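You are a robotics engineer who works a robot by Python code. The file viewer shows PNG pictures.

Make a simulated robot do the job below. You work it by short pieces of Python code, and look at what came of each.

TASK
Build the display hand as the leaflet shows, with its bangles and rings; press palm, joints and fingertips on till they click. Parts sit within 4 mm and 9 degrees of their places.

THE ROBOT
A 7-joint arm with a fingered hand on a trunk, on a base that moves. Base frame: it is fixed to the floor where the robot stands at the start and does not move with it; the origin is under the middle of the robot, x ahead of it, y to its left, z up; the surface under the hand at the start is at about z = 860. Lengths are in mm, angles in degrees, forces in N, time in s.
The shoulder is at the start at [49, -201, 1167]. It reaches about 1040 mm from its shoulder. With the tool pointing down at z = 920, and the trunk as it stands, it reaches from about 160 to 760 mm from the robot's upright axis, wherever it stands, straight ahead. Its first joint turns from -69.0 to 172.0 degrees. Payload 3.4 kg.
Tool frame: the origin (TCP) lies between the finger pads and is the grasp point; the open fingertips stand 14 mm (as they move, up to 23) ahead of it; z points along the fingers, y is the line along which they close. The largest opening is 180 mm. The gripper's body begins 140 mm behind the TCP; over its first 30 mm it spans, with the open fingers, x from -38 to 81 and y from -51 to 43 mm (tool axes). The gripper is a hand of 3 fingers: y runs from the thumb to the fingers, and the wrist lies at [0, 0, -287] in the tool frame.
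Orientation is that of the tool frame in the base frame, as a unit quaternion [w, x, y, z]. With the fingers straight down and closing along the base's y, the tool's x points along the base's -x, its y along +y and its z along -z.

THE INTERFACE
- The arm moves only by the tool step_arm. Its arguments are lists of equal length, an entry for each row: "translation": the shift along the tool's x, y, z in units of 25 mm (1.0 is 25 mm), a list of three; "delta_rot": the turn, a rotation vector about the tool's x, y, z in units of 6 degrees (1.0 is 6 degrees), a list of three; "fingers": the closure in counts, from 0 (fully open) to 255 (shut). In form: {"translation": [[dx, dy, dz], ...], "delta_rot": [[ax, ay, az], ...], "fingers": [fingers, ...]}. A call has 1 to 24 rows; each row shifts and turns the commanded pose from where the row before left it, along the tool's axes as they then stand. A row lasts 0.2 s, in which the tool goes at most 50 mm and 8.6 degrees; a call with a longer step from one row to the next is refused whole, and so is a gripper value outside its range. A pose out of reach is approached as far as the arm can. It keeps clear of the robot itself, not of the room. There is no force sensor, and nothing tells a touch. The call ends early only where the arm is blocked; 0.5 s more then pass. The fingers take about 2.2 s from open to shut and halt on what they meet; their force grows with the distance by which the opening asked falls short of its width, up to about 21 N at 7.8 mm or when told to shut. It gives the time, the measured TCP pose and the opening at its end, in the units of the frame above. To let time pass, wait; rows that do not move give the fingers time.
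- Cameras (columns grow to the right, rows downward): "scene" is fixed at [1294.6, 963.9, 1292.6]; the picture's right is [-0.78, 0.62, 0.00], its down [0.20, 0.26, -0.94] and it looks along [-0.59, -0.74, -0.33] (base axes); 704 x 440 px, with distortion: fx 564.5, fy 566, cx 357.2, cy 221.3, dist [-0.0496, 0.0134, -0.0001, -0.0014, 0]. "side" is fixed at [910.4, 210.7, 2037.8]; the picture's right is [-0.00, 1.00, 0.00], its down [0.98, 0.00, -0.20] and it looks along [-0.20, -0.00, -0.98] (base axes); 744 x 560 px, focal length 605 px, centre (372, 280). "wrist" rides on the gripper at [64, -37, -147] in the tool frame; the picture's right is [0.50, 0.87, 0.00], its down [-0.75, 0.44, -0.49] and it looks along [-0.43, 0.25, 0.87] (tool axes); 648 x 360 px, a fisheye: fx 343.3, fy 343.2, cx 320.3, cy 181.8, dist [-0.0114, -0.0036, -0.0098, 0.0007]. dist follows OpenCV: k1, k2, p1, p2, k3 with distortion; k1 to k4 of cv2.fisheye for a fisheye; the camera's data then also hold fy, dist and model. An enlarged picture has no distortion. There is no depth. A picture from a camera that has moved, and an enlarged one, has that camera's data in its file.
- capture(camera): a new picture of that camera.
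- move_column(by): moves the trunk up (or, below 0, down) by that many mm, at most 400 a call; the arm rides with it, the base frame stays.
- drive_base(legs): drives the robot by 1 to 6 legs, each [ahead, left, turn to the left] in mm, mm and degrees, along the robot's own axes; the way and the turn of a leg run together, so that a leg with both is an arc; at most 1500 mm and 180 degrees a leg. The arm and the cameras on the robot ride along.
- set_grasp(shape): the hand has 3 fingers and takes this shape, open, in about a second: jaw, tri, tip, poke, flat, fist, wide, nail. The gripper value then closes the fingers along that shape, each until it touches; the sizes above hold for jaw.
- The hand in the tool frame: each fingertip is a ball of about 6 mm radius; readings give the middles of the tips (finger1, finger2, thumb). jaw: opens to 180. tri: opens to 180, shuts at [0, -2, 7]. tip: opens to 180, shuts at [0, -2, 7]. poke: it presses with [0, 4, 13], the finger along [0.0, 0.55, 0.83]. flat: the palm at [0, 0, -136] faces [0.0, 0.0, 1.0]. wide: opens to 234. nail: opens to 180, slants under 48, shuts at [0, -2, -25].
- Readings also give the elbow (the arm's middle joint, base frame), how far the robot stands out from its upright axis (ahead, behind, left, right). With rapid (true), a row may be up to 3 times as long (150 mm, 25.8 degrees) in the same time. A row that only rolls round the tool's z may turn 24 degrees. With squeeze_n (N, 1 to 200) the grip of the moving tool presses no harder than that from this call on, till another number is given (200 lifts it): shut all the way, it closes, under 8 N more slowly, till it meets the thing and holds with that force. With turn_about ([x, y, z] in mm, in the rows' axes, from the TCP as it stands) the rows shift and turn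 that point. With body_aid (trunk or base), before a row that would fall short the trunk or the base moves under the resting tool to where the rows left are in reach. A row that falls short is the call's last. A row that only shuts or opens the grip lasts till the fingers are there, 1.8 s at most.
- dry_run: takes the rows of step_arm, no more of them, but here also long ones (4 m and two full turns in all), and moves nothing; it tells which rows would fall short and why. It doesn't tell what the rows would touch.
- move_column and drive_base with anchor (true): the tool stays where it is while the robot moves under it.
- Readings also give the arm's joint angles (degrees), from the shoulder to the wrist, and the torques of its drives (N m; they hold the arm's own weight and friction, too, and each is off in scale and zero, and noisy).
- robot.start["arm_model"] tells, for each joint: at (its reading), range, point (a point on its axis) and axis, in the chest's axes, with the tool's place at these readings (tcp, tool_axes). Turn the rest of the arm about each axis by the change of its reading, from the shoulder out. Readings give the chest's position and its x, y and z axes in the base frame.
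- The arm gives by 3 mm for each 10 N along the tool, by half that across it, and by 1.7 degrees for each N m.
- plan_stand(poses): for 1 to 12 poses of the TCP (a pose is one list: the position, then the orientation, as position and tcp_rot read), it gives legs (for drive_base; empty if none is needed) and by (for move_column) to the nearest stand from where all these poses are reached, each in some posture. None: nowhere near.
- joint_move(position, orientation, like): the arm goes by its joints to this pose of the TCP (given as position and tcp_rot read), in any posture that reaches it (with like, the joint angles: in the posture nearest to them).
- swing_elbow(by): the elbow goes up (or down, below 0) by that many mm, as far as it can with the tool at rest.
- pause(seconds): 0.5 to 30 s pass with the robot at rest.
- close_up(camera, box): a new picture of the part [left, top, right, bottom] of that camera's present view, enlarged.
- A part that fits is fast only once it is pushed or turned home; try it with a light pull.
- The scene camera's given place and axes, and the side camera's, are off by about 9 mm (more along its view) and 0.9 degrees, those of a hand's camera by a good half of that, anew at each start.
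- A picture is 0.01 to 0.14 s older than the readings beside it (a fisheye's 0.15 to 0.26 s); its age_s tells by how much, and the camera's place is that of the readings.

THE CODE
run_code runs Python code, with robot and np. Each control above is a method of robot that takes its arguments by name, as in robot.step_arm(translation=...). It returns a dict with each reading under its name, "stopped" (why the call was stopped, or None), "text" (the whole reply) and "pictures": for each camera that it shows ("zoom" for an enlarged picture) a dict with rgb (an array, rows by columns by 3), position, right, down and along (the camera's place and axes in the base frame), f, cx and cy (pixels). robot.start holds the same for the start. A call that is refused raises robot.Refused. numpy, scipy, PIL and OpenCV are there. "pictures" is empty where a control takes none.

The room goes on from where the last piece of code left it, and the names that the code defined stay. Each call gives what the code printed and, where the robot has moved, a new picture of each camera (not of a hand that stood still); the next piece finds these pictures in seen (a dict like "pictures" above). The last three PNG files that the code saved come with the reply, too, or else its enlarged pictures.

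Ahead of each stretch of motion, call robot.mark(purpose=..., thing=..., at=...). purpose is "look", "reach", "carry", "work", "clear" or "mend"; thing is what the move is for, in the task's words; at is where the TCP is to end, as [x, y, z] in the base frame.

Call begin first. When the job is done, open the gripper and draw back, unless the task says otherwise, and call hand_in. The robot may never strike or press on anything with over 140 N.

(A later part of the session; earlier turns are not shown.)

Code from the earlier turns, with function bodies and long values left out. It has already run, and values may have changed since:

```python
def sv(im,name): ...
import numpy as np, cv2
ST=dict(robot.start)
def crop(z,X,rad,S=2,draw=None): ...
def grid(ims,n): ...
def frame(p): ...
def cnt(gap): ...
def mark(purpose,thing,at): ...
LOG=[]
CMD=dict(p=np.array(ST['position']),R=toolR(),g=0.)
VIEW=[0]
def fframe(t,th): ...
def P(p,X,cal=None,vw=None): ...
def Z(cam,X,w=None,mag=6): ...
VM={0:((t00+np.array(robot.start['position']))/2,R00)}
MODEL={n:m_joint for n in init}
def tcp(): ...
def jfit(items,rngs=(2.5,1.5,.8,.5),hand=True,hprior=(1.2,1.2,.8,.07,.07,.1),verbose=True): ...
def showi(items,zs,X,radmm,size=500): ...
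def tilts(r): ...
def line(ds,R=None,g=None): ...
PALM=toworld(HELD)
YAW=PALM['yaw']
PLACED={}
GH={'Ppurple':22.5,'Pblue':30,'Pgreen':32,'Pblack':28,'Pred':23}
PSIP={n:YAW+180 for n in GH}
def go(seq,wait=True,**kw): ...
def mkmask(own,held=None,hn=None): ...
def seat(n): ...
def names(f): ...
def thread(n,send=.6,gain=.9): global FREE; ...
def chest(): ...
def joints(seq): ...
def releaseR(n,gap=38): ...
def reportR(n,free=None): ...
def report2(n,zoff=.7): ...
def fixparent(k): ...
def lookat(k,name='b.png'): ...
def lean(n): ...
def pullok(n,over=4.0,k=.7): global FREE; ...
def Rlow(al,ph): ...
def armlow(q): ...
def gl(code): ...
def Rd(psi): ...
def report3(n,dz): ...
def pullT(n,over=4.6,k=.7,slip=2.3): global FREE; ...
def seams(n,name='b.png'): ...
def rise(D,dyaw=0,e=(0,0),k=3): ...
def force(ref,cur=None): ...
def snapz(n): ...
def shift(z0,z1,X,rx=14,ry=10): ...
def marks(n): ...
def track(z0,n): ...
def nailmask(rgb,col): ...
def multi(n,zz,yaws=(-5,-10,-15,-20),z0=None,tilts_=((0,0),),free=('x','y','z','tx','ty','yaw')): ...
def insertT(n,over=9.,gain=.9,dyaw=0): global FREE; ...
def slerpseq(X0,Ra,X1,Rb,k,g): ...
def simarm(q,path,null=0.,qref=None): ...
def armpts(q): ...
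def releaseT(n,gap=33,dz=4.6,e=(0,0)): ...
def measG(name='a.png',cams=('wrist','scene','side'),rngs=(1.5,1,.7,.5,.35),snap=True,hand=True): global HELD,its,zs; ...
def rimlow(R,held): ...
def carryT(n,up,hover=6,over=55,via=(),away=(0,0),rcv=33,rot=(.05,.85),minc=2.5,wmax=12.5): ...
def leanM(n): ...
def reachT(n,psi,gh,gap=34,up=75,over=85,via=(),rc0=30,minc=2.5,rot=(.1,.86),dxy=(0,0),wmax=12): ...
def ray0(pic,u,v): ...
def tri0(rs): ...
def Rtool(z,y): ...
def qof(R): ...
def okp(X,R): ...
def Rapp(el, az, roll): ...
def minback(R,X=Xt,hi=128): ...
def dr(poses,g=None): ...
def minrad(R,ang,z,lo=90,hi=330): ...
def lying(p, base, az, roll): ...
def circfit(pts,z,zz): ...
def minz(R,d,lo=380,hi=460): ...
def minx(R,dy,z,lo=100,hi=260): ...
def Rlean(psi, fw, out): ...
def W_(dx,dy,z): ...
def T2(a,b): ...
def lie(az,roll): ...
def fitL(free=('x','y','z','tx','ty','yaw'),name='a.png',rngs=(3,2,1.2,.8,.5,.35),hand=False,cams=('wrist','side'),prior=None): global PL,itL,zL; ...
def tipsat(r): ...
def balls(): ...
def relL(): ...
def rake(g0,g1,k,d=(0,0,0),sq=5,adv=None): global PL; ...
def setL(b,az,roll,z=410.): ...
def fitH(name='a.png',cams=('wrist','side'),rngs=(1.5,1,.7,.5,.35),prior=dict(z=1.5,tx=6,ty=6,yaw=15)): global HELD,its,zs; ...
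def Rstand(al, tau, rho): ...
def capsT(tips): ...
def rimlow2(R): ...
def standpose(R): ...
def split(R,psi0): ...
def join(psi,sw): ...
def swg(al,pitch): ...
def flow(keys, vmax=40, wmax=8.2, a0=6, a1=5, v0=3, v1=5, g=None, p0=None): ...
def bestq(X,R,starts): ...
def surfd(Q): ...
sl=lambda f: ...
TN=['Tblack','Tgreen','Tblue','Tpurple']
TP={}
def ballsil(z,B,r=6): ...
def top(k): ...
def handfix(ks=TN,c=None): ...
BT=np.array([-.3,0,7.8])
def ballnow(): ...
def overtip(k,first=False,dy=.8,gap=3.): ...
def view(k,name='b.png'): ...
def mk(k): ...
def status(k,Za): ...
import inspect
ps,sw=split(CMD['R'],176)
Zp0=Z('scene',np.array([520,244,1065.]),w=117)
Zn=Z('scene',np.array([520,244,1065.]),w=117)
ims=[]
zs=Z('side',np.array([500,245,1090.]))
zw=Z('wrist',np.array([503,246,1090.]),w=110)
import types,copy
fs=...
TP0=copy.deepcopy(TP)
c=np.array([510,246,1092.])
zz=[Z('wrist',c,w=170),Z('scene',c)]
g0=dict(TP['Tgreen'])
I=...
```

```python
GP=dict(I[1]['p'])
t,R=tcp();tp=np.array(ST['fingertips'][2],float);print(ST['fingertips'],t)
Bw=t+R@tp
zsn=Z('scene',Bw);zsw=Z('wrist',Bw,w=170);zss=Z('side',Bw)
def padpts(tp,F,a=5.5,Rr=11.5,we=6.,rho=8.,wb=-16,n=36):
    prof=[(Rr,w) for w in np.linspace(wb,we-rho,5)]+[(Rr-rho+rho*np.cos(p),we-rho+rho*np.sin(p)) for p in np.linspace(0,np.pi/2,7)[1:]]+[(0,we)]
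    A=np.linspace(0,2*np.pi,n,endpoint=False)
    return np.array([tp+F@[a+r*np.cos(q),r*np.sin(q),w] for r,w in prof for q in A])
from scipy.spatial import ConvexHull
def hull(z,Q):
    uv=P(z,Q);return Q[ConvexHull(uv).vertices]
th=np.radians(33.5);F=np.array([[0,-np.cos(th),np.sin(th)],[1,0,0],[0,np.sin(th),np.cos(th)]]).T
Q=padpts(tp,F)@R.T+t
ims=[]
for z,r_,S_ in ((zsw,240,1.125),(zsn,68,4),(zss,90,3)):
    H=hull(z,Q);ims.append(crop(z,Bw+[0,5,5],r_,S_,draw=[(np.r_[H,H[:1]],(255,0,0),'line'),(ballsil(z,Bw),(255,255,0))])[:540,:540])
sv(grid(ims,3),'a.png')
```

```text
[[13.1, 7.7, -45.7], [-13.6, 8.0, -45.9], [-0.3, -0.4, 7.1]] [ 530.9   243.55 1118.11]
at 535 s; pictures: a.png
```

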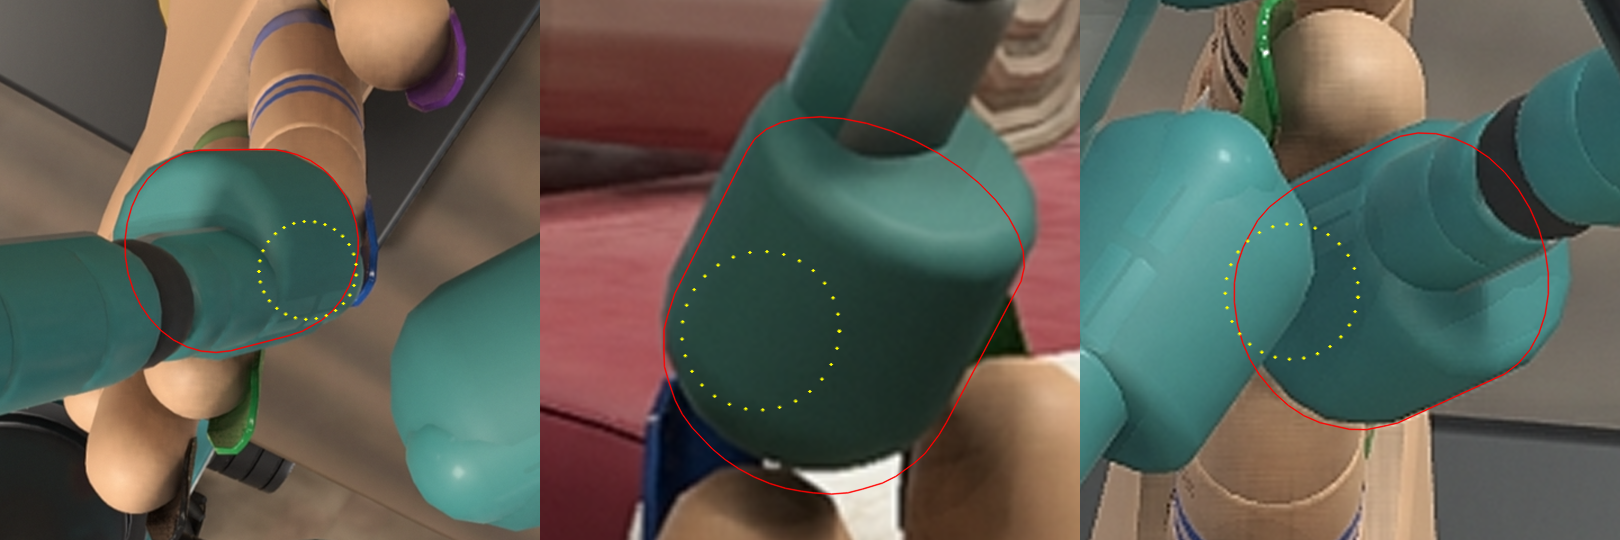

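```python
PAD=dict(a=5.3,Rr=11.4,we=4.3,rho=7.,wb=-19)
def padsdf(Q,tp,F):
    L=(Q-tp)@F;r=np.hypot(L[:,0]-PAD['a'],L[:,1]);rho=PAD['rho']
    a=r-(PAD['Rr']-rho);b=np.maximum(L[:,2]-(PAD['we']-rho),(PAD['wb']+3)-L[:,2])
    return np.where((a>0)&(b>0),np.hypot(a,b),np.maximum(a,b))-rho
def tippts(p,zlo=4):
    c0,Rp=frame(p);h=p['h'];dh=p['dh'];out=[];nr=[]
    prof=[(p['r1']+.1,z,0.) for z in np.arange(zlo,h-dh,1.)]+[((p['r1']+.1)*np.cos(a)**.85,h-dh+dh*np.sin(a)**.95,a) for a in np.linspace(0,np.pi/2-1e-3,14)]
    for r,z,e in prof:
        for q in np.linspace(0,2*np.pi,48,endpoint=False): out.append([r*np.cos(q),r*np.sin(q),z])
    for z in np.arange(p['h0'],p['h1']+.1,1.):
        ww=p['w']*min(1,.35+(p['h1']-z)/7)
        for y in np.linspace(-ww,ww,9):
            for d in (0,1.): out.append([-(p['xn']+.5-d)+y*y/(2*p['Rn']),y,z])
    return c0+np.array(out)@Rp.T
TQ={k_:tippts(TP0[k_]) for k_ in TN}
DIR=np.array([[.866,.5,0],[-.866,.5,0],[0,-1,0]])
def padframe(k_,r):
    tp=DIR[k_]*r+[0,0,7.1];return tp,fframe(tp,tilts(r)[1 if k_==2 else 0])
def closeto(Qt,k_):
    lo,hi=4,30
    for _ in range(11):
        m=(lo+hi)/2
        if padsdf(Qt,*padframe(k_,m)).min()<-.5: lo=m
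        else: hi=m
    tp,F=padframe(k_,hi);d=padsdf(Qt,tp,F);i=d.argmin();e=1e-2
    g=np.array([padsdf(Qt[i:i+1]+np.eye(3)[j]*e,tp,F)[0]-d[i] for j in range(3)]);return hi,Qt[i],g/np.linalg.norm(g)
def evalgrip(X,R,Qg,extra=3):
    Qt=(Qg-X)@R;Qn=(np.r_[TQ['Tblue'],TQ['Tblack']]-X)@R;out=[]
    for k_ in range(3):
        r,c_,nn=closeto(Qt,k_);nw=R@nn
        out.append((r,(R@c_+X)[2],np.degrees(np.arcsin(-nw[2])),np.degrees(np.arctan2(-nw[1],-nw[0])),min(padsdf(Qn,*padframe(k_,r+e)).min() for e in (0,extra/2,extra))))
    return np.array(out)
tg=top('Tgreen')
sv(grid([crop(zsn,tg,100,3,draw=[(TQ['Tblack'][::3],(255,0,0)),(TQ['Tblue'][::3],(0,255,0))])],1),'a.png')
for psi in (-4,116,236,176,56,296,110,122,230,242):
    for zc_ in (1102,1104,1106):
        R_=Rd(psi);o=evalgrip(np.r_[tg[:2],zc_+7.1],R_,TQ['Tgreen']);print(psi,zc_,'r',o[:,0].round(1),'z',o[:,1].round(1),'el',o[:,2].round(),'az',o[:,3].round(),'clr',o[:,4].round(1))
```

```text
-4 1102 r [11.4 11.2 13.4] z [1101.2 1101.  1104.2] el [19. 20. -3.] az [146.  26. -94.] clr [-2.4 -5.1 10. ]
-4 1104 r [10.5 10.4 13.4] z [1102.1 1102.9 1106.2] el [29. 22. -3.] az [146.  26. -94.] clr [-0.8 -3.8 10.2]
-4 1106 r [ 9.4  9.3 13.4] z [1103.9 1103.7 1108.2] el [32. 33. -3.] az [146.  26. -94.] clr [ 0.8 -2.4 10.6]
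116 1102 r [13.  11.4 11.4] z [1103.2 1101.2 1102. ] el [ 1. 19. 17.] az [-94. 146.  26.] clr [ 9.8 -2.4 -3.9]
116 1104 r [13.  10.5 10.5] z [1105.2 1102.1 1102.9] el [ 1. 29. 27.] az [-94. 146.  26.] clr [ 9.9 -0.8 -2.5]
116 1106 r [13.   9.4  9.2] z [1107.2 1103.9 1103.7] el [ 1. 32. 39.] az [-94. 146.  26.] clr [10.2  0.8 -0.8]
236 1102 r [11.2 13.  11.5] z [1101.  1103.2 1101.2] el [20.  1. 25.] az [ 26. -94. 146.] clr [-5.1  9.8 -0.9]
236 1104 r [10.4 13.  10.6] z [1102.9 1105.2 1103. ] el [22.  1. 26.] az [ 26. -94. 146.] clr [-3.8  9.9  0.8]
236 1106 r [ 9.3 13.   9.4] z [1103.7 1107.2 1103.9] el [33.  1. 38.] az [ 26. -94. 146.] clr [-2.4 10.2  2.5]
176 1102 r [12.6 12.6 11.5] z [1103.2 1103.3 1102.1] el [ 0. -1. 16.] az [ -22. -166.   86.] clr [-8.9 -6.7 11.8]
176 1104 r [12.6 12.6 10.6] z [1105.2 1105.3 1103. ] el [ 0. -1. 26.] az [ -22. -167.   86.] clr [-8.8 -6.5 12.1]
176 1106 r [12.6 12.6  9.3] z [1107.2 1107.3 1103.8] el [ 0. -1. 38.] az [ -21. -167.   86.] clr [-8.7 -5.8 12.3]
56 1102 r [12.6 11.3 12.9] z [1103.3 1101.1 1104.2] el [-1. 20. -3.] az [-166.   86.  -20.] clr [-6.7 11.4 -8.9]
56 1104 r [12.6 10.5 13. ] z [1105.3 1102.1 1106.2] el [-1. 29. -3.] az [-167.   86.  -20.] clr [-6.5 11.5 -8.7]
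56 1106 r [12.6  9.3 13. ] z [1107.3 1103.8 1107.2] el [-1. 32.  6.] az [-167.   86.  -21.] clr [-5.8 11.7 -8.2]
296 1102 r [11.3 12.6 13. ] z [1101.1 1103.2 1103.3] el [20.  0.  4.] az [  86.  -22. -167.] clr [11.4 -8.9 -6.5]
296 1104 r [10.5 12.6 13. ] z [1102.1 1105.2 1105.3] el [29.  0.  4.] az [  86.  -22. -167.] clr [11.5 -8.8 -6.1]
296 1106 r [ 9.3 12.6 13. ] z [1103.8 1107.2 1107.3] el [32.  0.  4.] az [  86.  -22. -167.] clr [11.7 -8.7 -5.1]
110 1102 r [13.  11.4 11.4] z [1103.3 1101.2 1102. ] el [ 1. 19. 17.] az [-97. 141.  21.] clr [10.6 -0.9 -5.3]
110 1104 r [13.  10.5 10.5] z [1105.3 1102.1 1102.9] el [ 1. 29. 27.] az [-97. 141.  21.] clr [10.9  0.5 -3.7]
110 1106 r [13.   9.4  9.2] z [1107.3 1103.9 1103.7] el [ 1. 32. 39.] az [-97. 140.  21.] clr [11.4  2.  -1.9]
122 1102 r [13.  11.4 11.4] z [1103.2 1101.2 1102. ] el [ 1. 19. 17.] az [-91. 151.  31.] clr [ 8.1 -3.8 -2.5]
122 1104 r [13.  10.5 10.5] z [1105.2 1102.1 1102.9] el [ 1. 29. 27.] az [-91. 151.  31.] clr [ 8.2 -2.1 -1.1]
122 1106 r [13.   9.4  9.2] z [1107.2 1103.9 1103.8] el [ 1. 32. 39.] az [-91. 152.  31.] clr [ 8.4 -0.2  0.3]
230 1102 r [11.2 13.  11.5] z [1101.  1103.3 1101.2] el [21.  1. 25.] az [ 20. -97. 141.] clr [-6.6 10.6  0.4]
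230 1104 r [10.4 13.  10.6] z [1102.9 1105.3 1103. ] el [22.  1. 26.] az [ 20. -97. 141.] clr [-5.2 10.9  2. ]
230 1106 r [ 9.2 13.   9.4] z [1103.7 1107.3 1103.9] el [33.  1. 38.] az [ 20. -97. 141.] clr [-3.6 11.4  3.6]
242 1102 r [11.2 13.  11.5] z [1101.1 1103.2 1101.2] el [20.  1. 25.] az [ 31. -91. 151.] clr [-3.5  8.1 -2.1]
242 1104 r [10.4 13.  10.6] z [1102.  1105.2 1103. ] el [30.  1. 26.] az [ 31. -91. 151.] clr [-2.3  8.2 -0.3]
242 1106 r [ 9.3 13.   9.3] z [1103.8 1107.2 1103.9] el [33.  1. 38.] az [ 31. -91. 151.] clr [-1.   8.4  1.6]
at 535 s; pictures: a.png
```

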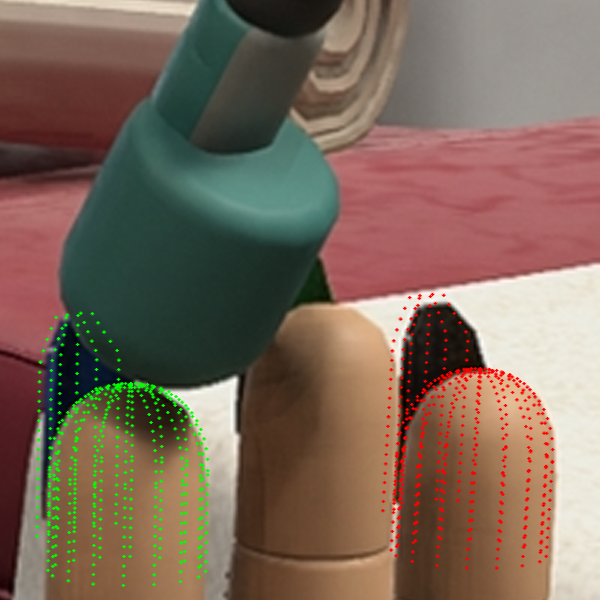

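```python
from scipy.ndimage import map_coordinates
def gch(z): a=z['rgb'].astype(float);return (a[...,1]-a[...,0])/(a.sum(2)+30)
def edge(z,X,rng=5):
    u,v=P(z,X)[0];vs=np.arange(-rng,rng+.01,.1)+v;g=gch(z)
    pr=np.mean([map_coordinates(g,[vs,np.full_like(vs,u+d)],order=1) for d in(-1,0,1)],0);a,b=pr[:8].mean(),pr[-8:].mean()
    return vs[0]+((pr-b)/(a-b)).sum()*.1,abs(a-b)
s0=seat('Pgreen');print(s0,seat('Mgreen'),seat('Tgreen'),PLACED['Pgreen'],PLACED['Mgreen'])
def bandmove(za,zb,hs=((10.5,9.9),)):
    A_=[];b_=[]
    for h,r in hs:
        for az in np.radians(np.arange(-20,101,8)):
            X=s0+[r*np.cos(az),r*np.sin(az),h];va,ca=edge(za,X);vb,cb=edge(zb,X)
            if min(ca,cb)<.1: continue
            L=X-s0;J=[]
            for d in (np.array([0,0,1.]),np.cross([-1,0,0],L)*np.pi/180):
                du=(P(za,X+d)[0]-P(za,X)[0]);X2=s0+[r*np.cos(az+.05),r*np.sin(az+.05),h];tg_=P(za,X2)[0]-P(za,X)[0];J.append(du[1]-du[0]*tg_[1]/tg_[0])
            A_.append(J);b_.append(vb-va)
    A_,b_=np.array(A_),np.array(b_);x=np.linalg.lstsq(A_,b_,rcond=None)[0];return x,np.std(b_-A_@x),len(b_),b_.round(2)
print(bandmove(Zp0,Zn))
```

```text
[ 506.05  245.28 1014.16] [ 506.27  245.06 1055.63] [ 506.52  244.78 1081.48] {'x': 505.91895784475554, 'y': 245.41867281089787, 'z': 1014.927653482978, 'yaw': np.float64(85.83887515348856), 'h': 40.70771880708142, 'r0': 9.9, 'r1': 9.47, 'hp': 9, 'rp': 4.9, 'd': 2.78, 'c': 1.2, 'bands': ['b1'], 'b1': 10.3, 'b2': 9.1, 'tx': 0.5, 'ty': 0.5} {'x': 506.3, 'y': 245.0, 'z': 1056.25, 'yaw': np.float64(86.33480519152192), 'h': 25.22874568034585, 'r0': 8.95, 'r1': 8.57, 'hp': 9, 'rp': 4.9, 'd': 2.78, 'c': 1.2, 'bands': ['b1', 'b2'], 'b1': 3.1, 'b2': 9.1, 'tx': 0.5, 'ty': 0.5}
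(array([0.22, 2.11]), np.float64(0.1204533429957794), 14, array([-0.52, -0.77, -0.62, -0.15,  0.04,  0.2 ,  0.41,  0.53,  0.63,  0.67,  0.81,  0.76,  0.9 ,  0.92]))
at 535 s; pictures: none, as the robot has not moved
```

```python
k='Tgreen';TP[k]=dict(GP);TP['Tblack']=dict(I[0]['p'])
thp=np.radians(33.5);FP=np.array([[0,-np.cos(thp),np.sin(thp)],[1,0,0],[0,np.sin(thp),np.cos(thp)]]).T
def gaps(t=None,R=None,tp=None):
    if t is None: t,R=tcp();tp=np.array(ST['fingertips'][2],float)
    return {k_:round(float(padsdf((tippts(TP[k_])-t)@R,tp,FP).min()),2) for k_ in TN}
print(gaps())
off=tcp()[0]-CMD['p'];G=np.array([508.3,266.0,1105.3]);p=CMD['p'].copy()
seq=flow([(np.r_[p[0]-1,255,1118],ps,sw),(np.r_[522,266,1116],ps,sw),(G+[2,1.5,3],ps,sw),(G,ps,sw)],vmax=14)
for s in seq: print(s[0].round(1),gaps(s[0]+off,s[1],np.array([-.3,-.4,7.1])))
```

```text
{'Tblack': 35.14, 'Tgreen': 8.06, 'Tblue': 3.36, 'Tpurple': 24.18}
[ 532.2  248.8 1117.6] {'Tblack': 36.03, 'Tgreen': 9.44, 'Tblue': 7.18, 'Tpurple': 27.8}
[ 529.3  259.8 1117.7] {'Tblack': 36.39, 'Tgreen': 12.52, 'Tblue': 13.63, 'Tpurple': 33.84}
[ 518.7  266.7 1114.6] {'Tblack': 29.99, 'Tgreen': 11.13, 'Tblue': 18.62, 'Tpurple': 40.76}
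[ 510.9  267.5 1109. ] {'Tblack': 22.79, 'Tgreen': 8.13, 'Tblue': 20.02, 'Tpurple': 43.09}
[ 508.3  266.  1105.3] {'Tblack': 18.7, 'Tgreen': 5.78, 'Tblue': 19.21, 'Tpurple': 42.51}
at 535 s; pictures: none, as the robot has not moved
```

```python
G=np.array([508.2,264.2,1105.3])
seq=flow([(np.r_[p[0]-1,255,1118],ps,sw),(np.r_[522,265,1116],ps,sw),(G+[2,2,3],ps,sw),(G,ps,sw)],vmax=14)
mark('mend','green finger: set upright',G.tolist());go(seq)
B=handfix(['Tblack','Tgreen','Tblue','Tpurple']);print(B,gaps(),top(k));view(k)
FREEQ=list(ST['joint torques']);Zq0=Z('scene',np.array([520,244,1065.]),w=117)
```

```text
t 536.8 pos [ 507.31  264.4  1107.56] err [-0.89  0.2   2.26] [ 0.29  0.15 -0.1 ] gap 0.2 q [ 126   14 -100   76  -61   94  -25] tq [23.04, -0.16, 7.22]
tool [ 506.04  265.12 1106.58] -cmd [-2.16  0.92  1.28] [0.29 0.16 0.01] -read [-1.28  0.72 -0.98  0.    0.01  0.1 ]
  Tblack {} ['wr 47/78 0.14']
  Tgreen {} ['wr 30/78 0.07']
  Tblue {} ['wr 54/75 0.08']
  Tpurple {} ['wr 61/74 0.11']
[ 505.74  265.58 1099.49] {'Tblack': 17.29, 'Tgreen': 4.42, 'Tblue': 18.6, 'Tpurple': 42.37} [ 506.63  248.65 1106.56]
at 537 s; pictures: scene, wrist, side, a.png, b.png
```

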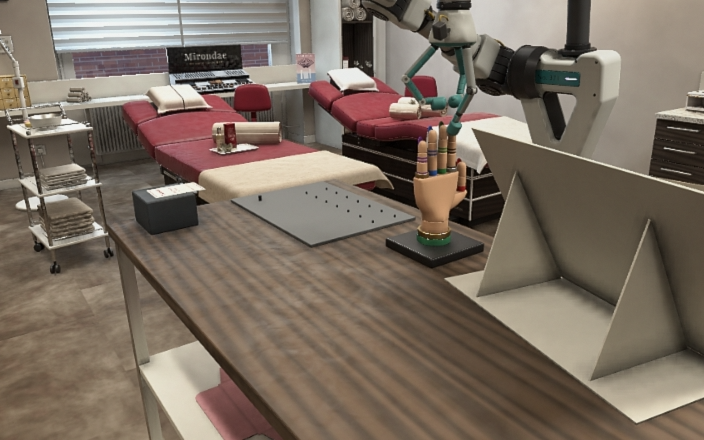

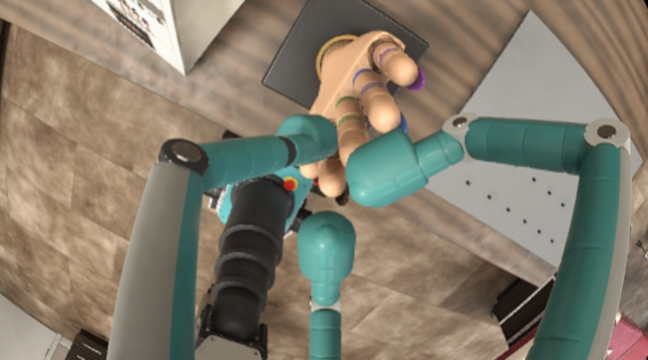

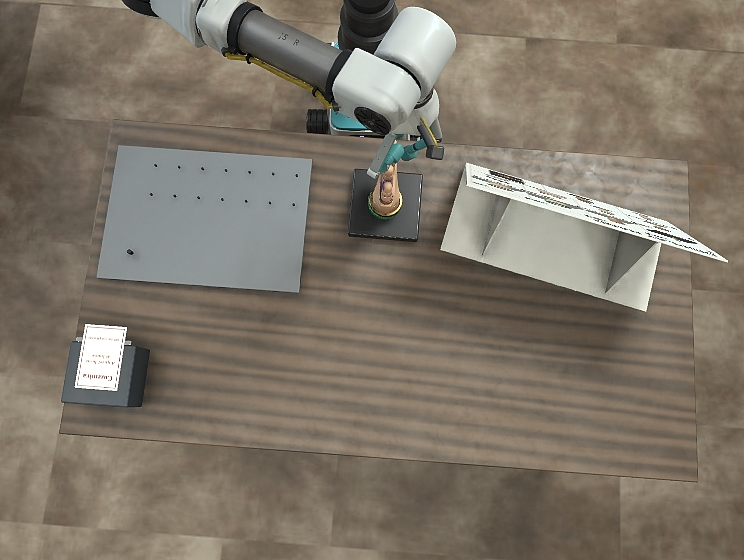

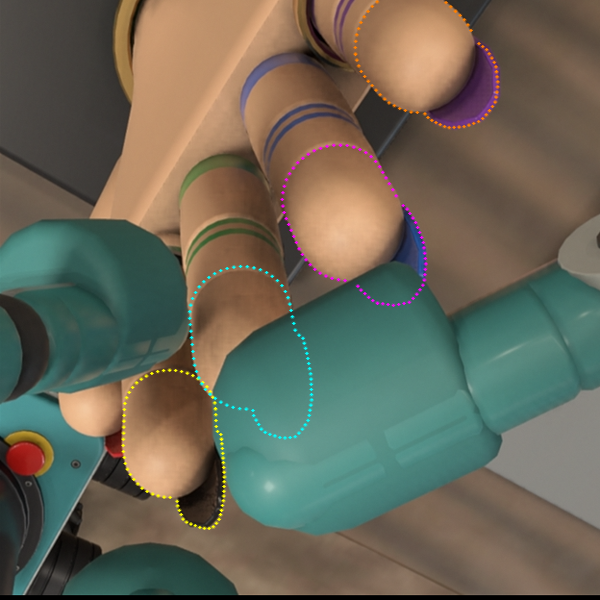

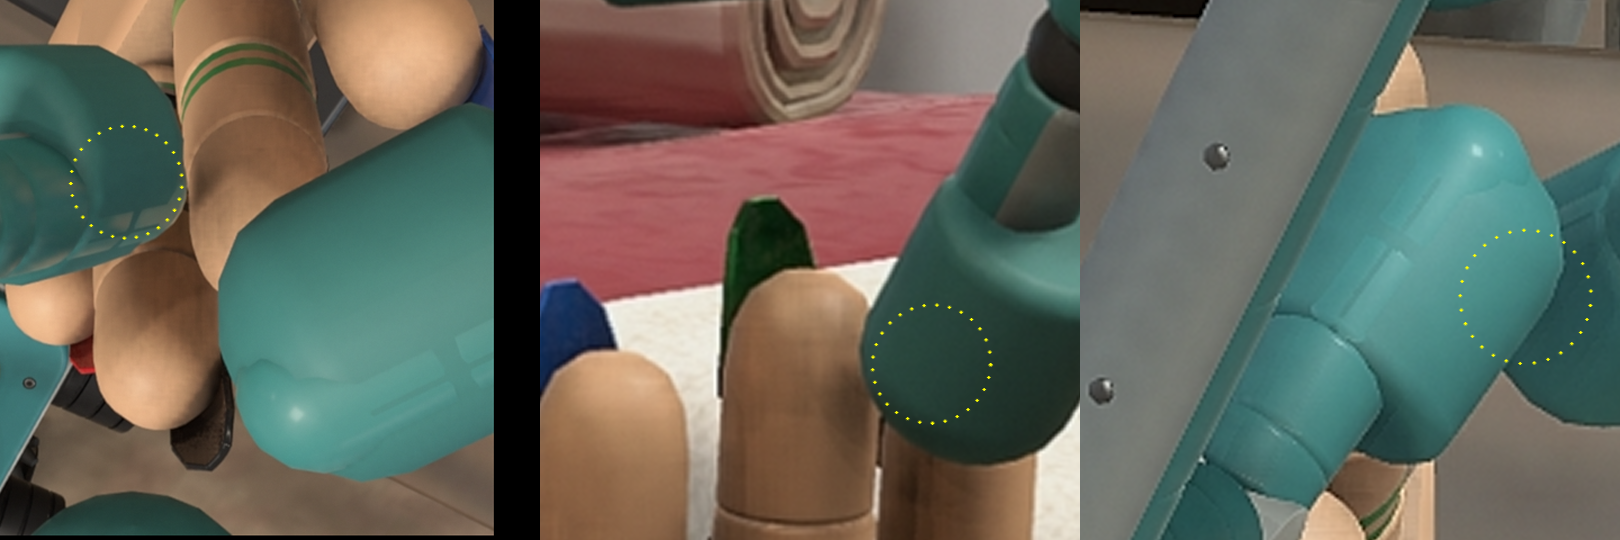

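```python
XN=top(k)+[0,-8,2]
def gstat():
    Zb=Z('scene',np.array([520,244,1065.]),w=117)
    print('nail',shift(Zq0,Zb,XN,20,10),'seamT',shift(Zq0,Zb,frame(GP)[0]+[6.5,-5,0],10,14),'band vs straight',bandmove(Zp0,Zb)[:3],'force',force(FREEQ),'err',VM[VIEW[0]][0]-CMD['p'],ST['fingertips'][2]);return Zb
gstat()
mark('mend','green finger: set upright',(CMD['p']+[.7,-4.5,0]).round(1).tolist())
go(line([[.4,-2,0],[.7,-3.5,0],[.7,-4.5,0]]));Zb=gstat()
X=np.array([506,245,1062.]);sv(grid([crop(Zp0,X,220,1.8),crop(Zb,X,220,1.8)],2),'a.png')
```

```text
nail [0. 0. 1.] seamT [0. 0. 1.] band vs straight (array([0.23, 2.2 ]), np.float64(0.14775197667256976), 14) force [0. 0. 0.] err [-0.89  0.2   2.26] [-0.3, -0.4, 7.1]
t 538.4 pos [ 507.54  259.94 1106.78] err [-1.36  0.24  1.48] [ 0.32  0.04 -0.  ] gap 0.2 q [ 126   15 -100   77  -61   94  -26] tq [23.5, -0.28, 7.45]
nail [-1.36  0.17  0.99] seamT [-0.48  0.08  0.89] band vs straight (array([0.23, 1.15]), np.float64(0.07793601484053689), 14) force [-0.3  0.1  0.7] err [-1.36  0.24  1.48] [-0.3, -0.4, 7.1]
at 538 s; pictures: scene, wrist, side, a.png
```

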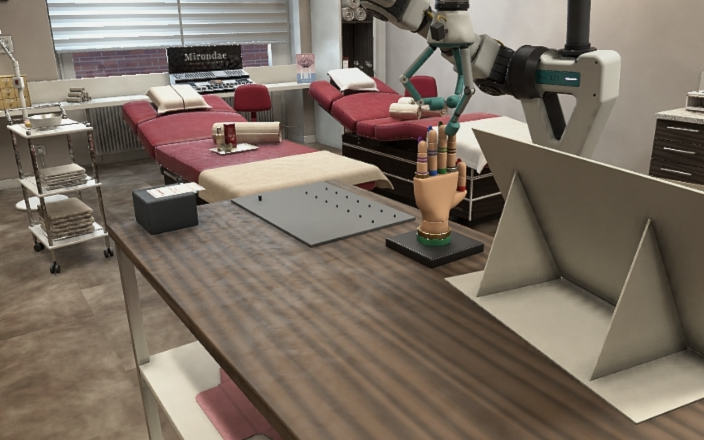

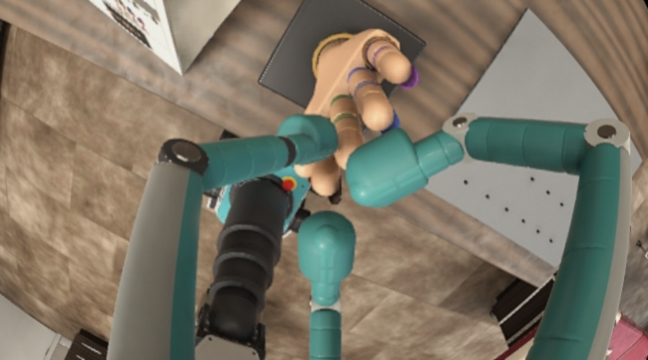

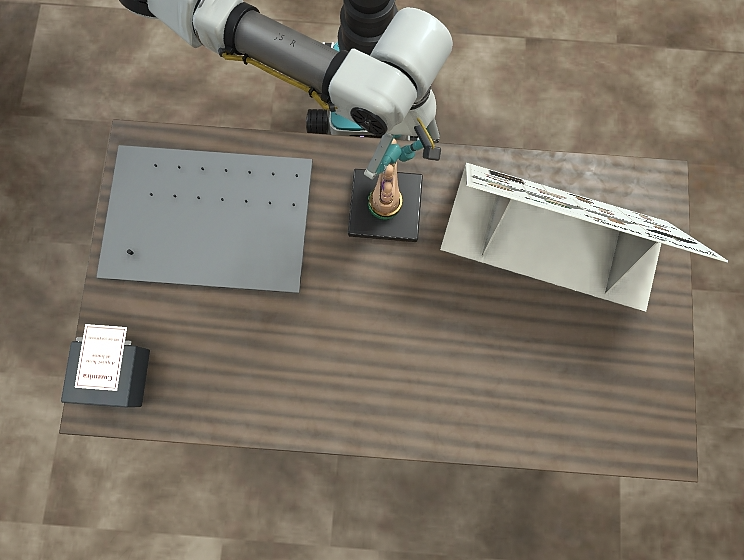

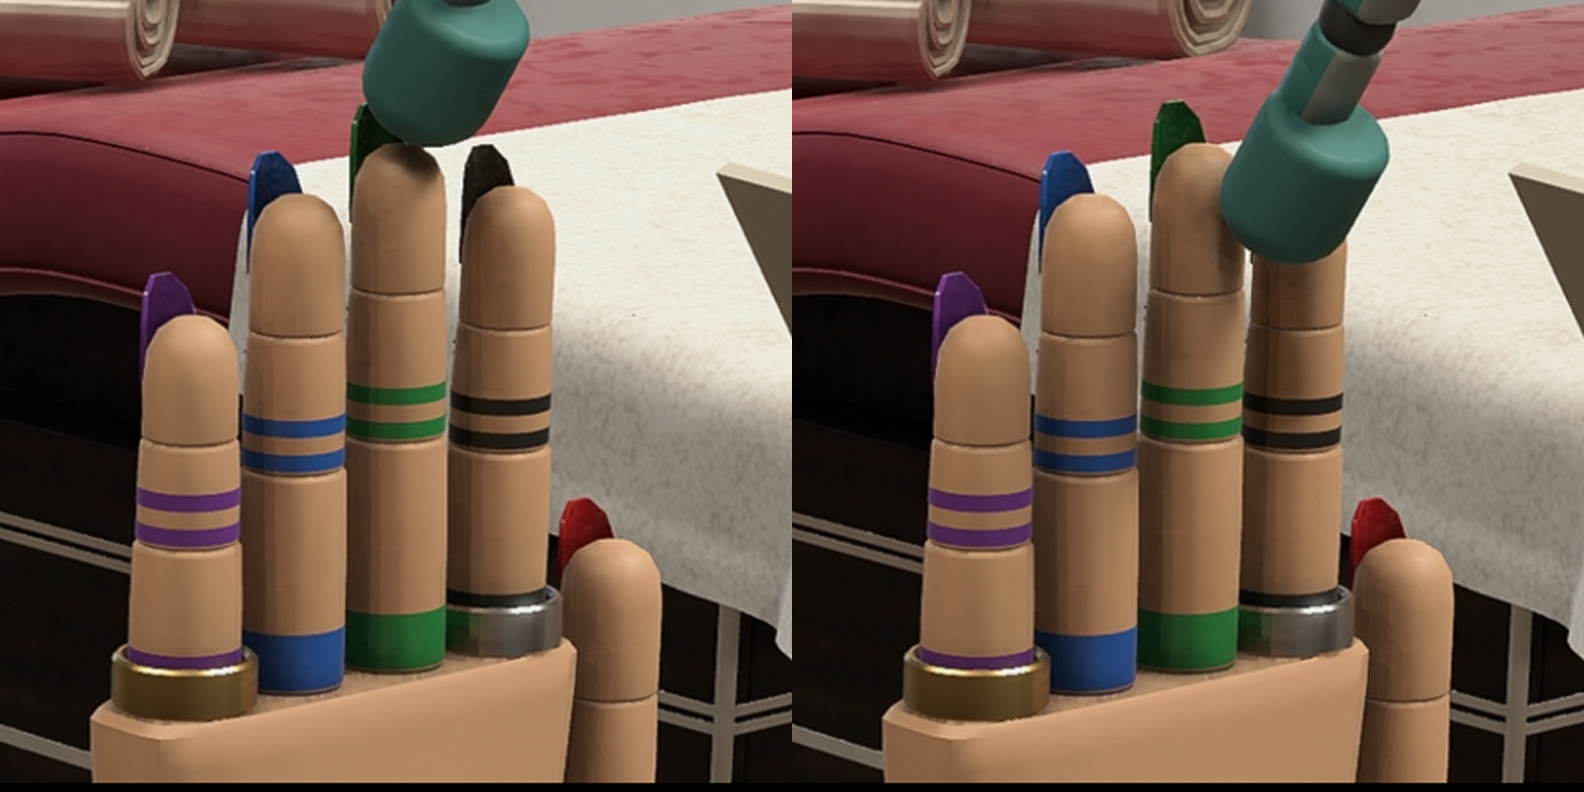

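```python
G=np.array([508.9,248.0,1122.3]);p=CMD['p'].copy()
seq=flow([(np.r_[p[0],p[1]+2,1111],ps,sw),(np.r_[p[0],259,1120],ps,sw),(G+[0,3.5,2],ps,sw),(G,ps,sw)],vmax=10)
off=tcp()[0]-CMD['p']
for s in seq: print(s[0].round(1),gaps(s[0]+np.array([-2.2,.9,1.3]),s[1],np.array([-.3,-.4,7.1]))['Tgreen'])
mark('mend','green finger: press home again',G.tolist());go(seq)
def measg(name='a.png'):
    c=np.array([510,246,1092.]);zz=[Z('wrist',c,w=170),Z('scene',c)]
    I=jfit([dict(n=kk,m=MODEL[kk],p=TP[kk],free=[],zs=zz[:1],mask=mkmask(kk)) for kk in ('Tblack','Tblue','Tpurple')],rngs=(2.5,1.5,1,.6,.4),hand=True,hprior=(3,3,.5,.05,.05,.1),verbose=False)
    J=jfit([dict(n='Tgreen',m=MODEL['Tgreen'],p=dict(TP['Tgreen']),free=['x','y','z','tx','ty'],zs=zz,mask=mkmask('Tgreen'),prior=dict(z=.5,tx=2,ty=2))],rngs=(2.5,1.5,1,.6,.4),hand=False)
    TP['Tgreen']=dict(J[0]['p']);c0,Rp=frame(TP0['Tgreen']);t,R=tcp();B=t+R@np.array(ST['fingertips'][2],float)
    print('top off',top('Tgreen')-(c0+Rp[:,2]*TP0['Tgreen']['h']),'base off',frame(TP['Tgreen'])[0]-c0,'ball-top',B-top('Tgreen'));sv(grid(showi(I+J,zz,c,45,700),2),name)
measg();Zb=gstat()
```

```text
[ 508.9  261.7 1110.5] 3.4
[ 508.9  259.3 1119.5] 6.94
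[ 508.9  252.1 1124.3] 6.75
[ 508.9  248.  1122.3] 2.87
t 540.2 pos [ 507.85  248.41 1123.28] err [-1.05  0.41  0.98] [ 0.21  0.15 -0.01] gap 0.2 q [ 128   16 -101   76  -60   96  -27] tq [22.79, -0.42, 7.37]
  Tgreen {'x': 506.37, 'y': 246.43, 'z': 1081.49, 'tx': -1.96, 'ty': 0.97} ['wr 38/76 0.18', 'sc 50/75 0.10']
top off [ 0.24  2.37 -0.05] base off [ 0.05  1.28 -0.04] ball-top [-0.05  2.44  9.05]
nail [-1.36 -0.08  0.88] seamT [-0.72  0.17  0.94] band vs straight (array([0.27, 1.47]), np.float64(0.10783393174387873), 14) force [ 0.2  0.6 -0.3] err [-1.05  0.41  0.98] [-0.3, -0.4, 7.1]
at 540 s; pictures: scene, wrist, side, a.png
```

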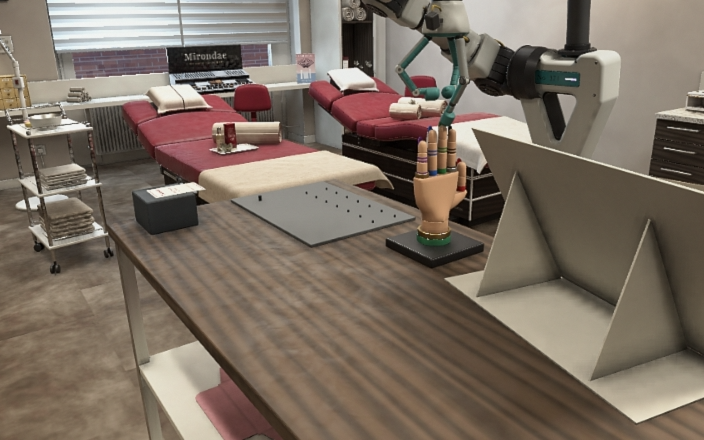

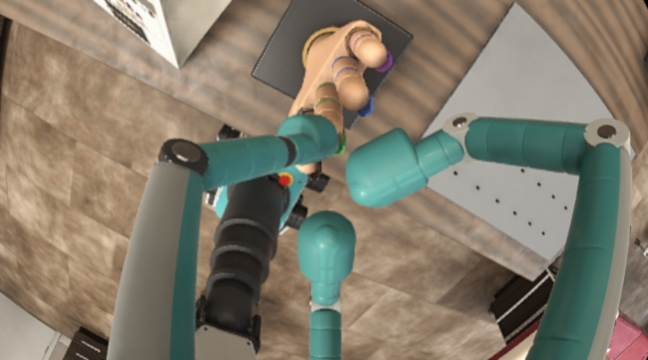

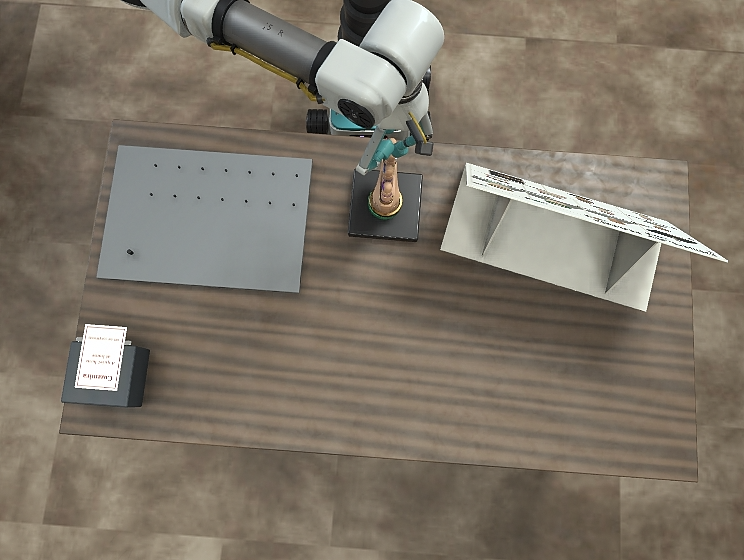

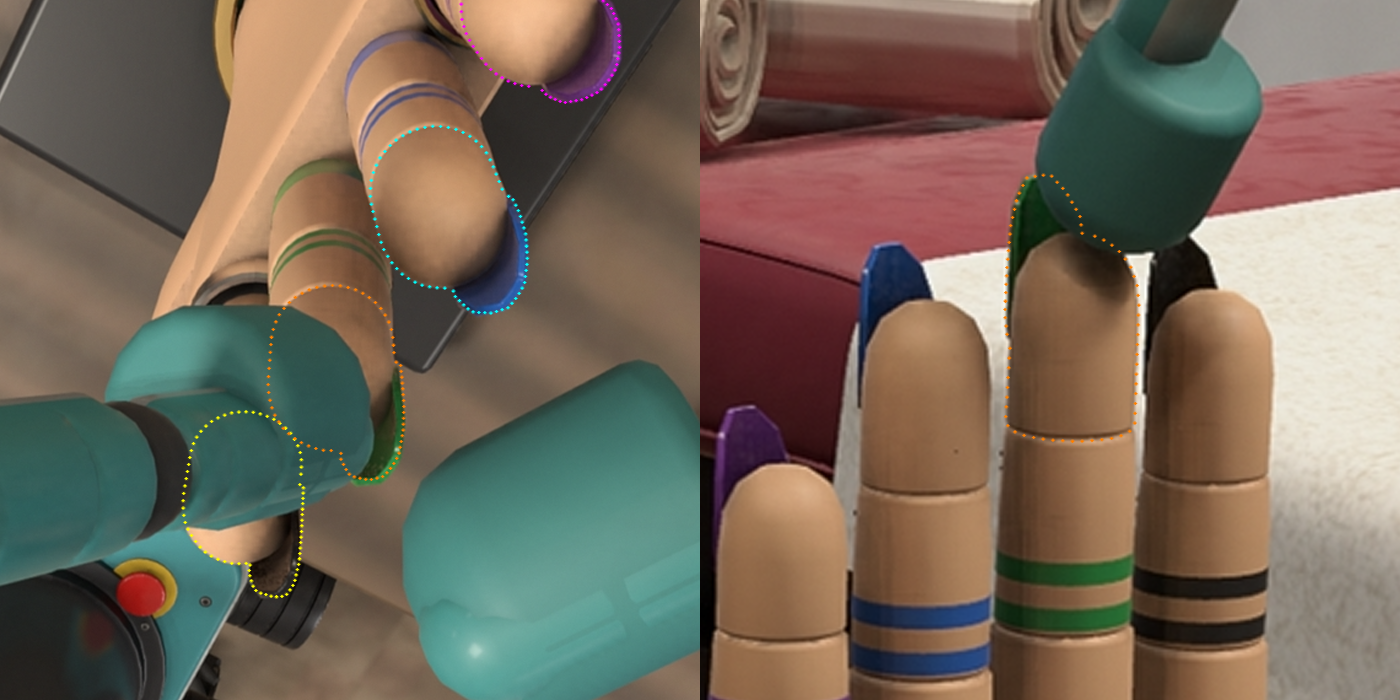

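```python
FREEQ=list(ST['joint torques']);FREE=VM[VIEW[0]][0][2]-CMD['p'][2]
D=[[.2,-1.4,-1.5],[.3,-1.9,-3.5],[.3,-2.2,-5],[.3,-3.2,-6],[.3,-4.0,-7],[.4,-4.1,-9],[.4,-4.2,-10.5]]
mark('work','green fingertip and joints: press home',(CMD['p']+D[-1]).round(1).tolist())
go(line(D));Zb=gstat();print('nail vs straight',shift(Zp0,Zb,frame(TP0['Tgreen'])[0]+[5,-7,20],8,14),'gives',VM[VIEW[0]][0][2]-CMD['p'][2]-FREE);measg()
```

```text
t 542.6 pos [ 507.42  244.83 1120.93] err [-1.88  1.03  9.13] [ 0.56 -0.12 -0.07] gap 0.2 q [ 127   16 -101   77  -60   95  -27] tq [15.59, -2.27, 1.96]
nail [-1.6   3.33  0.82] seamT [-1.28 -0.08  0.97] band vs straight (array([-0.05,  0.57]), np.float64(0.09759134158048612), 14) force [  0.1  -0.5 -15.4] err [-1.88  1.03  9.13] [-1.1, -0.8, 6.9]
nail vs straight [0.8  0.08 0.99] gives 8.152030759279342
  Tgreen {'x': 504.98, 'y': 244.38, 'z': 1081.43, 'tx': -1.49, 'ty': 1.16} ['wr 24/76 0.13', 'sc 40/75 0.10']
top off [-1.07  0.1  -0.1 ] base off [-1.34 -0.78 -0.09] ball-top [0.12 1.48 6.69]
at 543 s; pictures: scene, wrist, side, a.png
```

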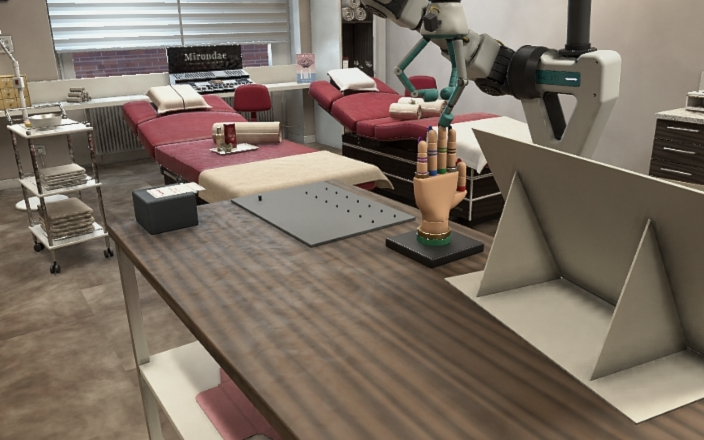

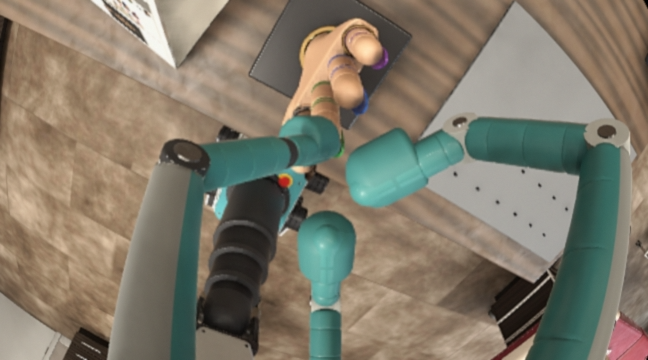

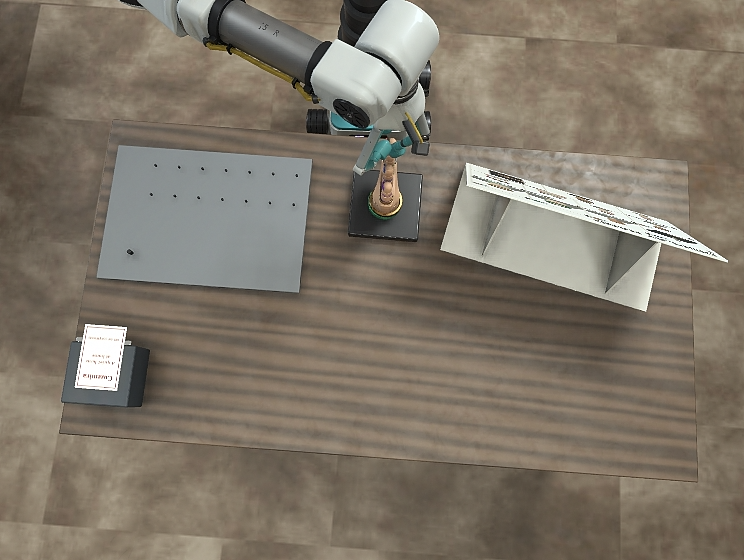

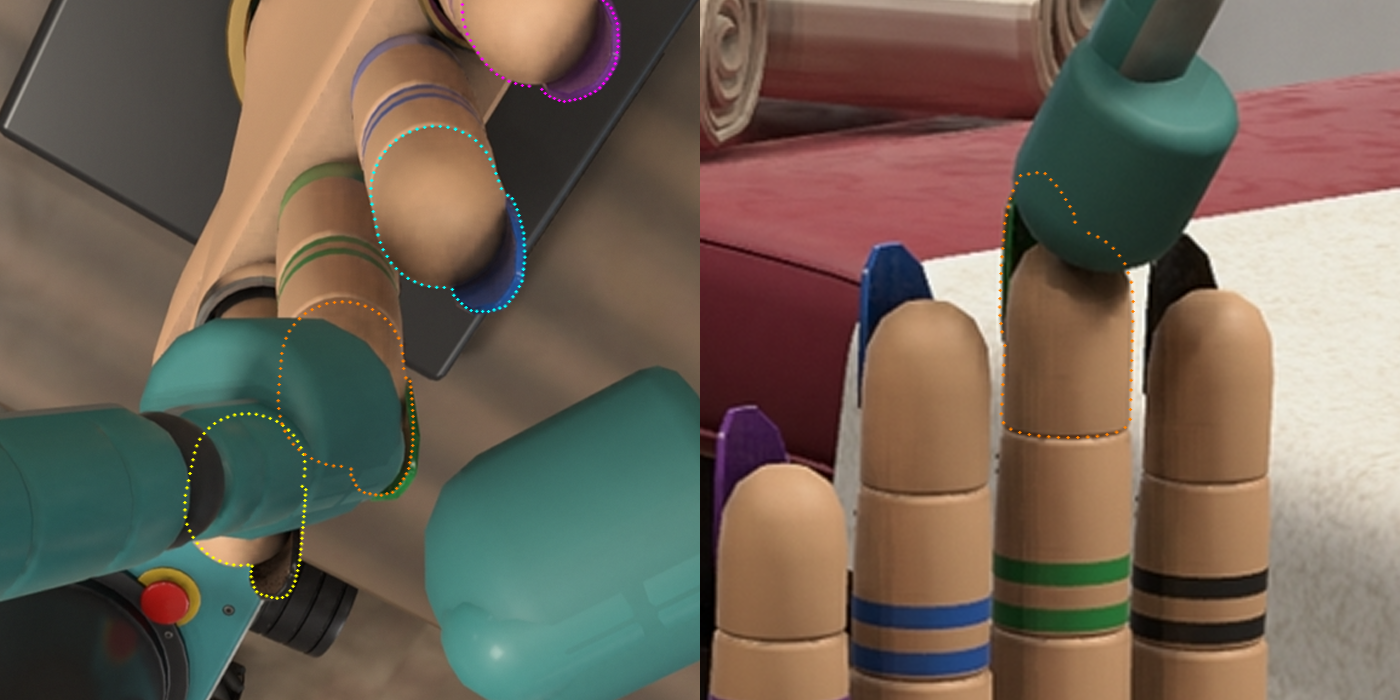

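```python
D=[[0,.2,2],[0,.4,4],[0,.5,5.5]]
mark('work','green fingertip and joints: ease off upright',(CMD['p']+D[-1]).round(1).tolist())
go(line(D));Zb=gstat();print('vs straight',shift(Zp0,Zb,frame(TP0['Tgreen'])[0]+[5,-7,20],8,14),'gives',VM[VIEW[0]][0][2]-CMD['p'][2]-FREE);measg()
```

```text
t 544.3 pos [ 509.12  243.54 1121.25] err [-0.18 -0.76  3.95] [ 0.32  0.15 -0.08] gap 0.2 q [ 127   16 -101   77  -60   96  -27] tq [20.72, -0.64, 5.66]
nail [-1.6   3.33  0.82] seamT [-1.36 -0.33  0.96] band vs straight (array([-0.1 ,  0.41]), np.float64(0.08203884892730946), 14) force [-0.2 -0.6 -4.6] err [-0.18 -0.76  3.95] [0.0, -0.9, 8.4]
vs straight [0.72 0.   0.99] gives 2.9721978689613024
  Tgreen {'x': 506.92, 'y': 246.04, 'z': 1081.59, 'tx': -1.8, 'ty': 0.66} ['wr 34/76 0.10', 'sc 36/74 0.08']
top off [0.65 1.9  0.05] base off [0.61 0.89 0.07] ball-top [ 0.73 -0.76  5.78]
at 544 s; pictures: scene, wrist, side, a.png
```

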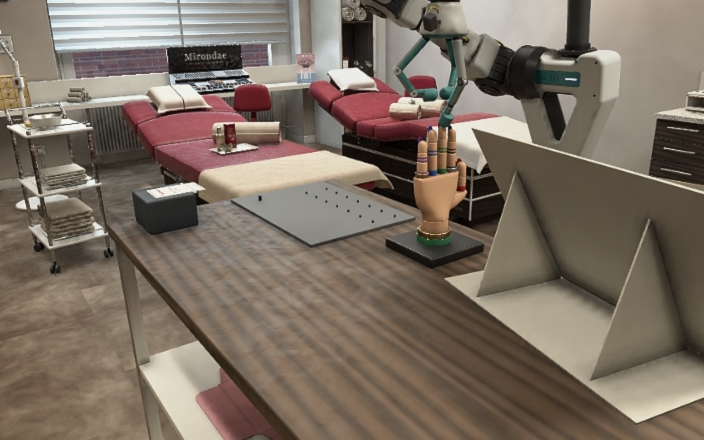

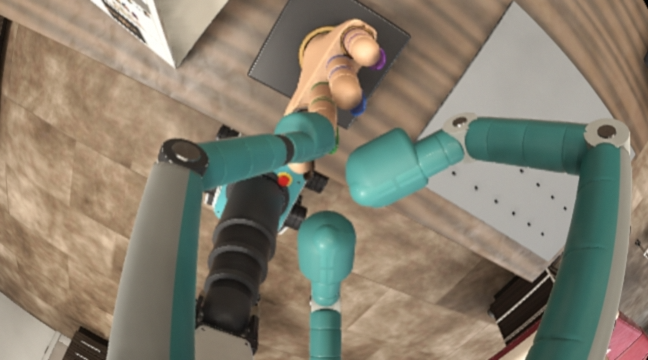

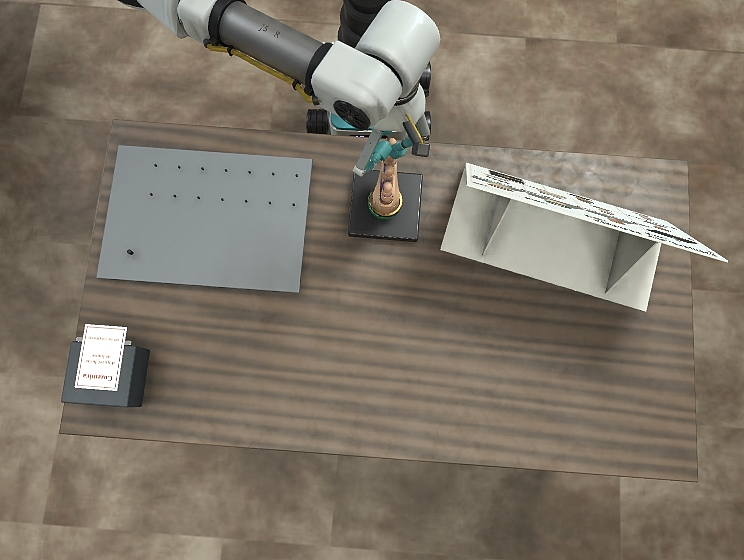

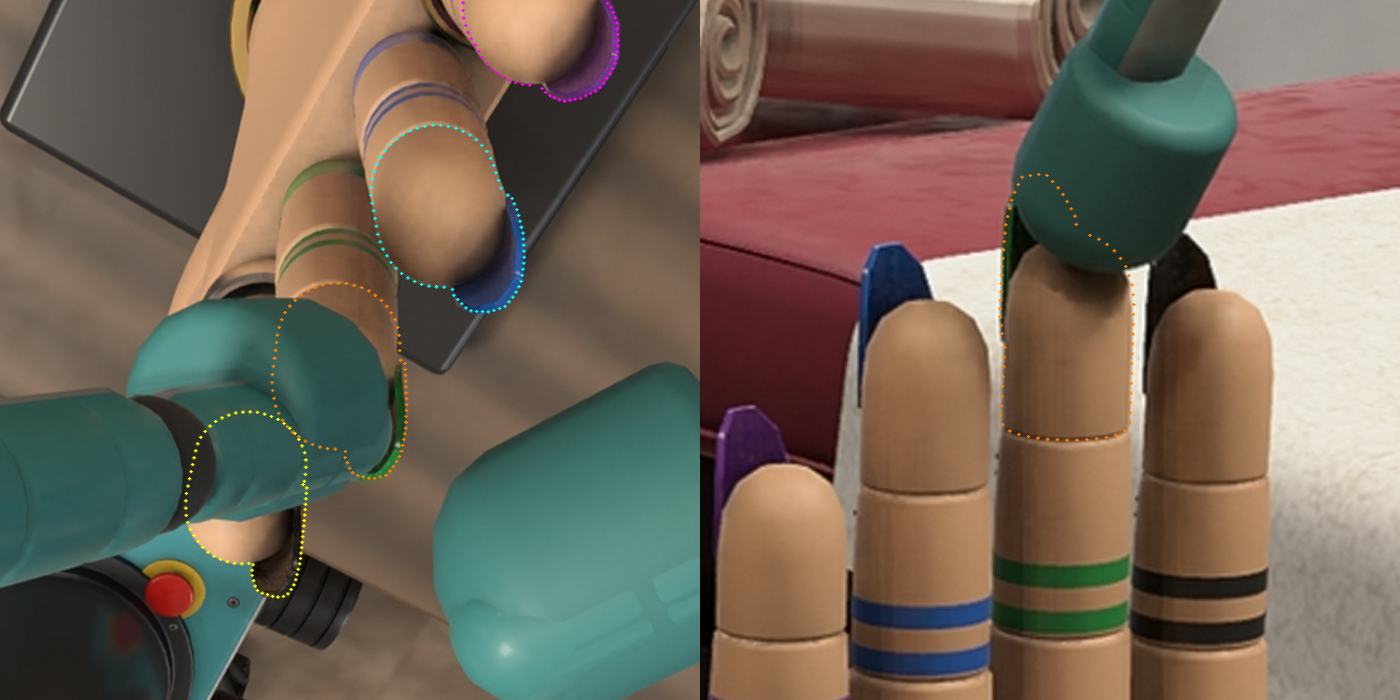

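```python
D=[[-.5,-1.1,.3],[-.9,-2.1,.8]]
mark('mend','green finger: set upright',(CMD['p']+D[-1]).round(1).tolist())
go(line(D));Zb=gstat();print('vs straight',shift(Zp0,Zb,frame(TP0['Tgreen'])[0]+[5,-7,20],8,14),'gives',VM[VIEW[0]][0][2]-CMD['p'][2]-FREE);measg()
```

```text
t 545.5 pos [ 508.11  243.23 1120.62] err [-0.29  1.03  2.52] [ 0.44  0.08 -0.07] gap 0.2 q [ 127   17 -101   77  -60   95  -27] tq [21.34, -0.12, 6.07]
nail [-2.8   3.33  0.82] seamT [-2.08  0.08  0.97] band vs straight (array([-0.03, -0.3 ]), np.float64(0.12777044120809353), 14) force [-0.2 -1.3 -3. ] err [-0.29  1.03  2.52] [0.6, 0.1, 7.0]
vs straight [-0.24  0.    1.  ] gives 1.5492714411748238
  Tgreen {'x': 505.96, 'y': 244.24, 'z': 1081.47, 'tx': -0.92, 'ty': 1.23} ['wr 31/76 0.11', 'sc 32/74 0.08']
top off [-0.06 -0.28 -0.07] base off [-0.36 -0.91 -0.06] ball-top [ 0.94 -1.35  6.59]
at 546 s; pictures: scene, wrist, side, a.png
```

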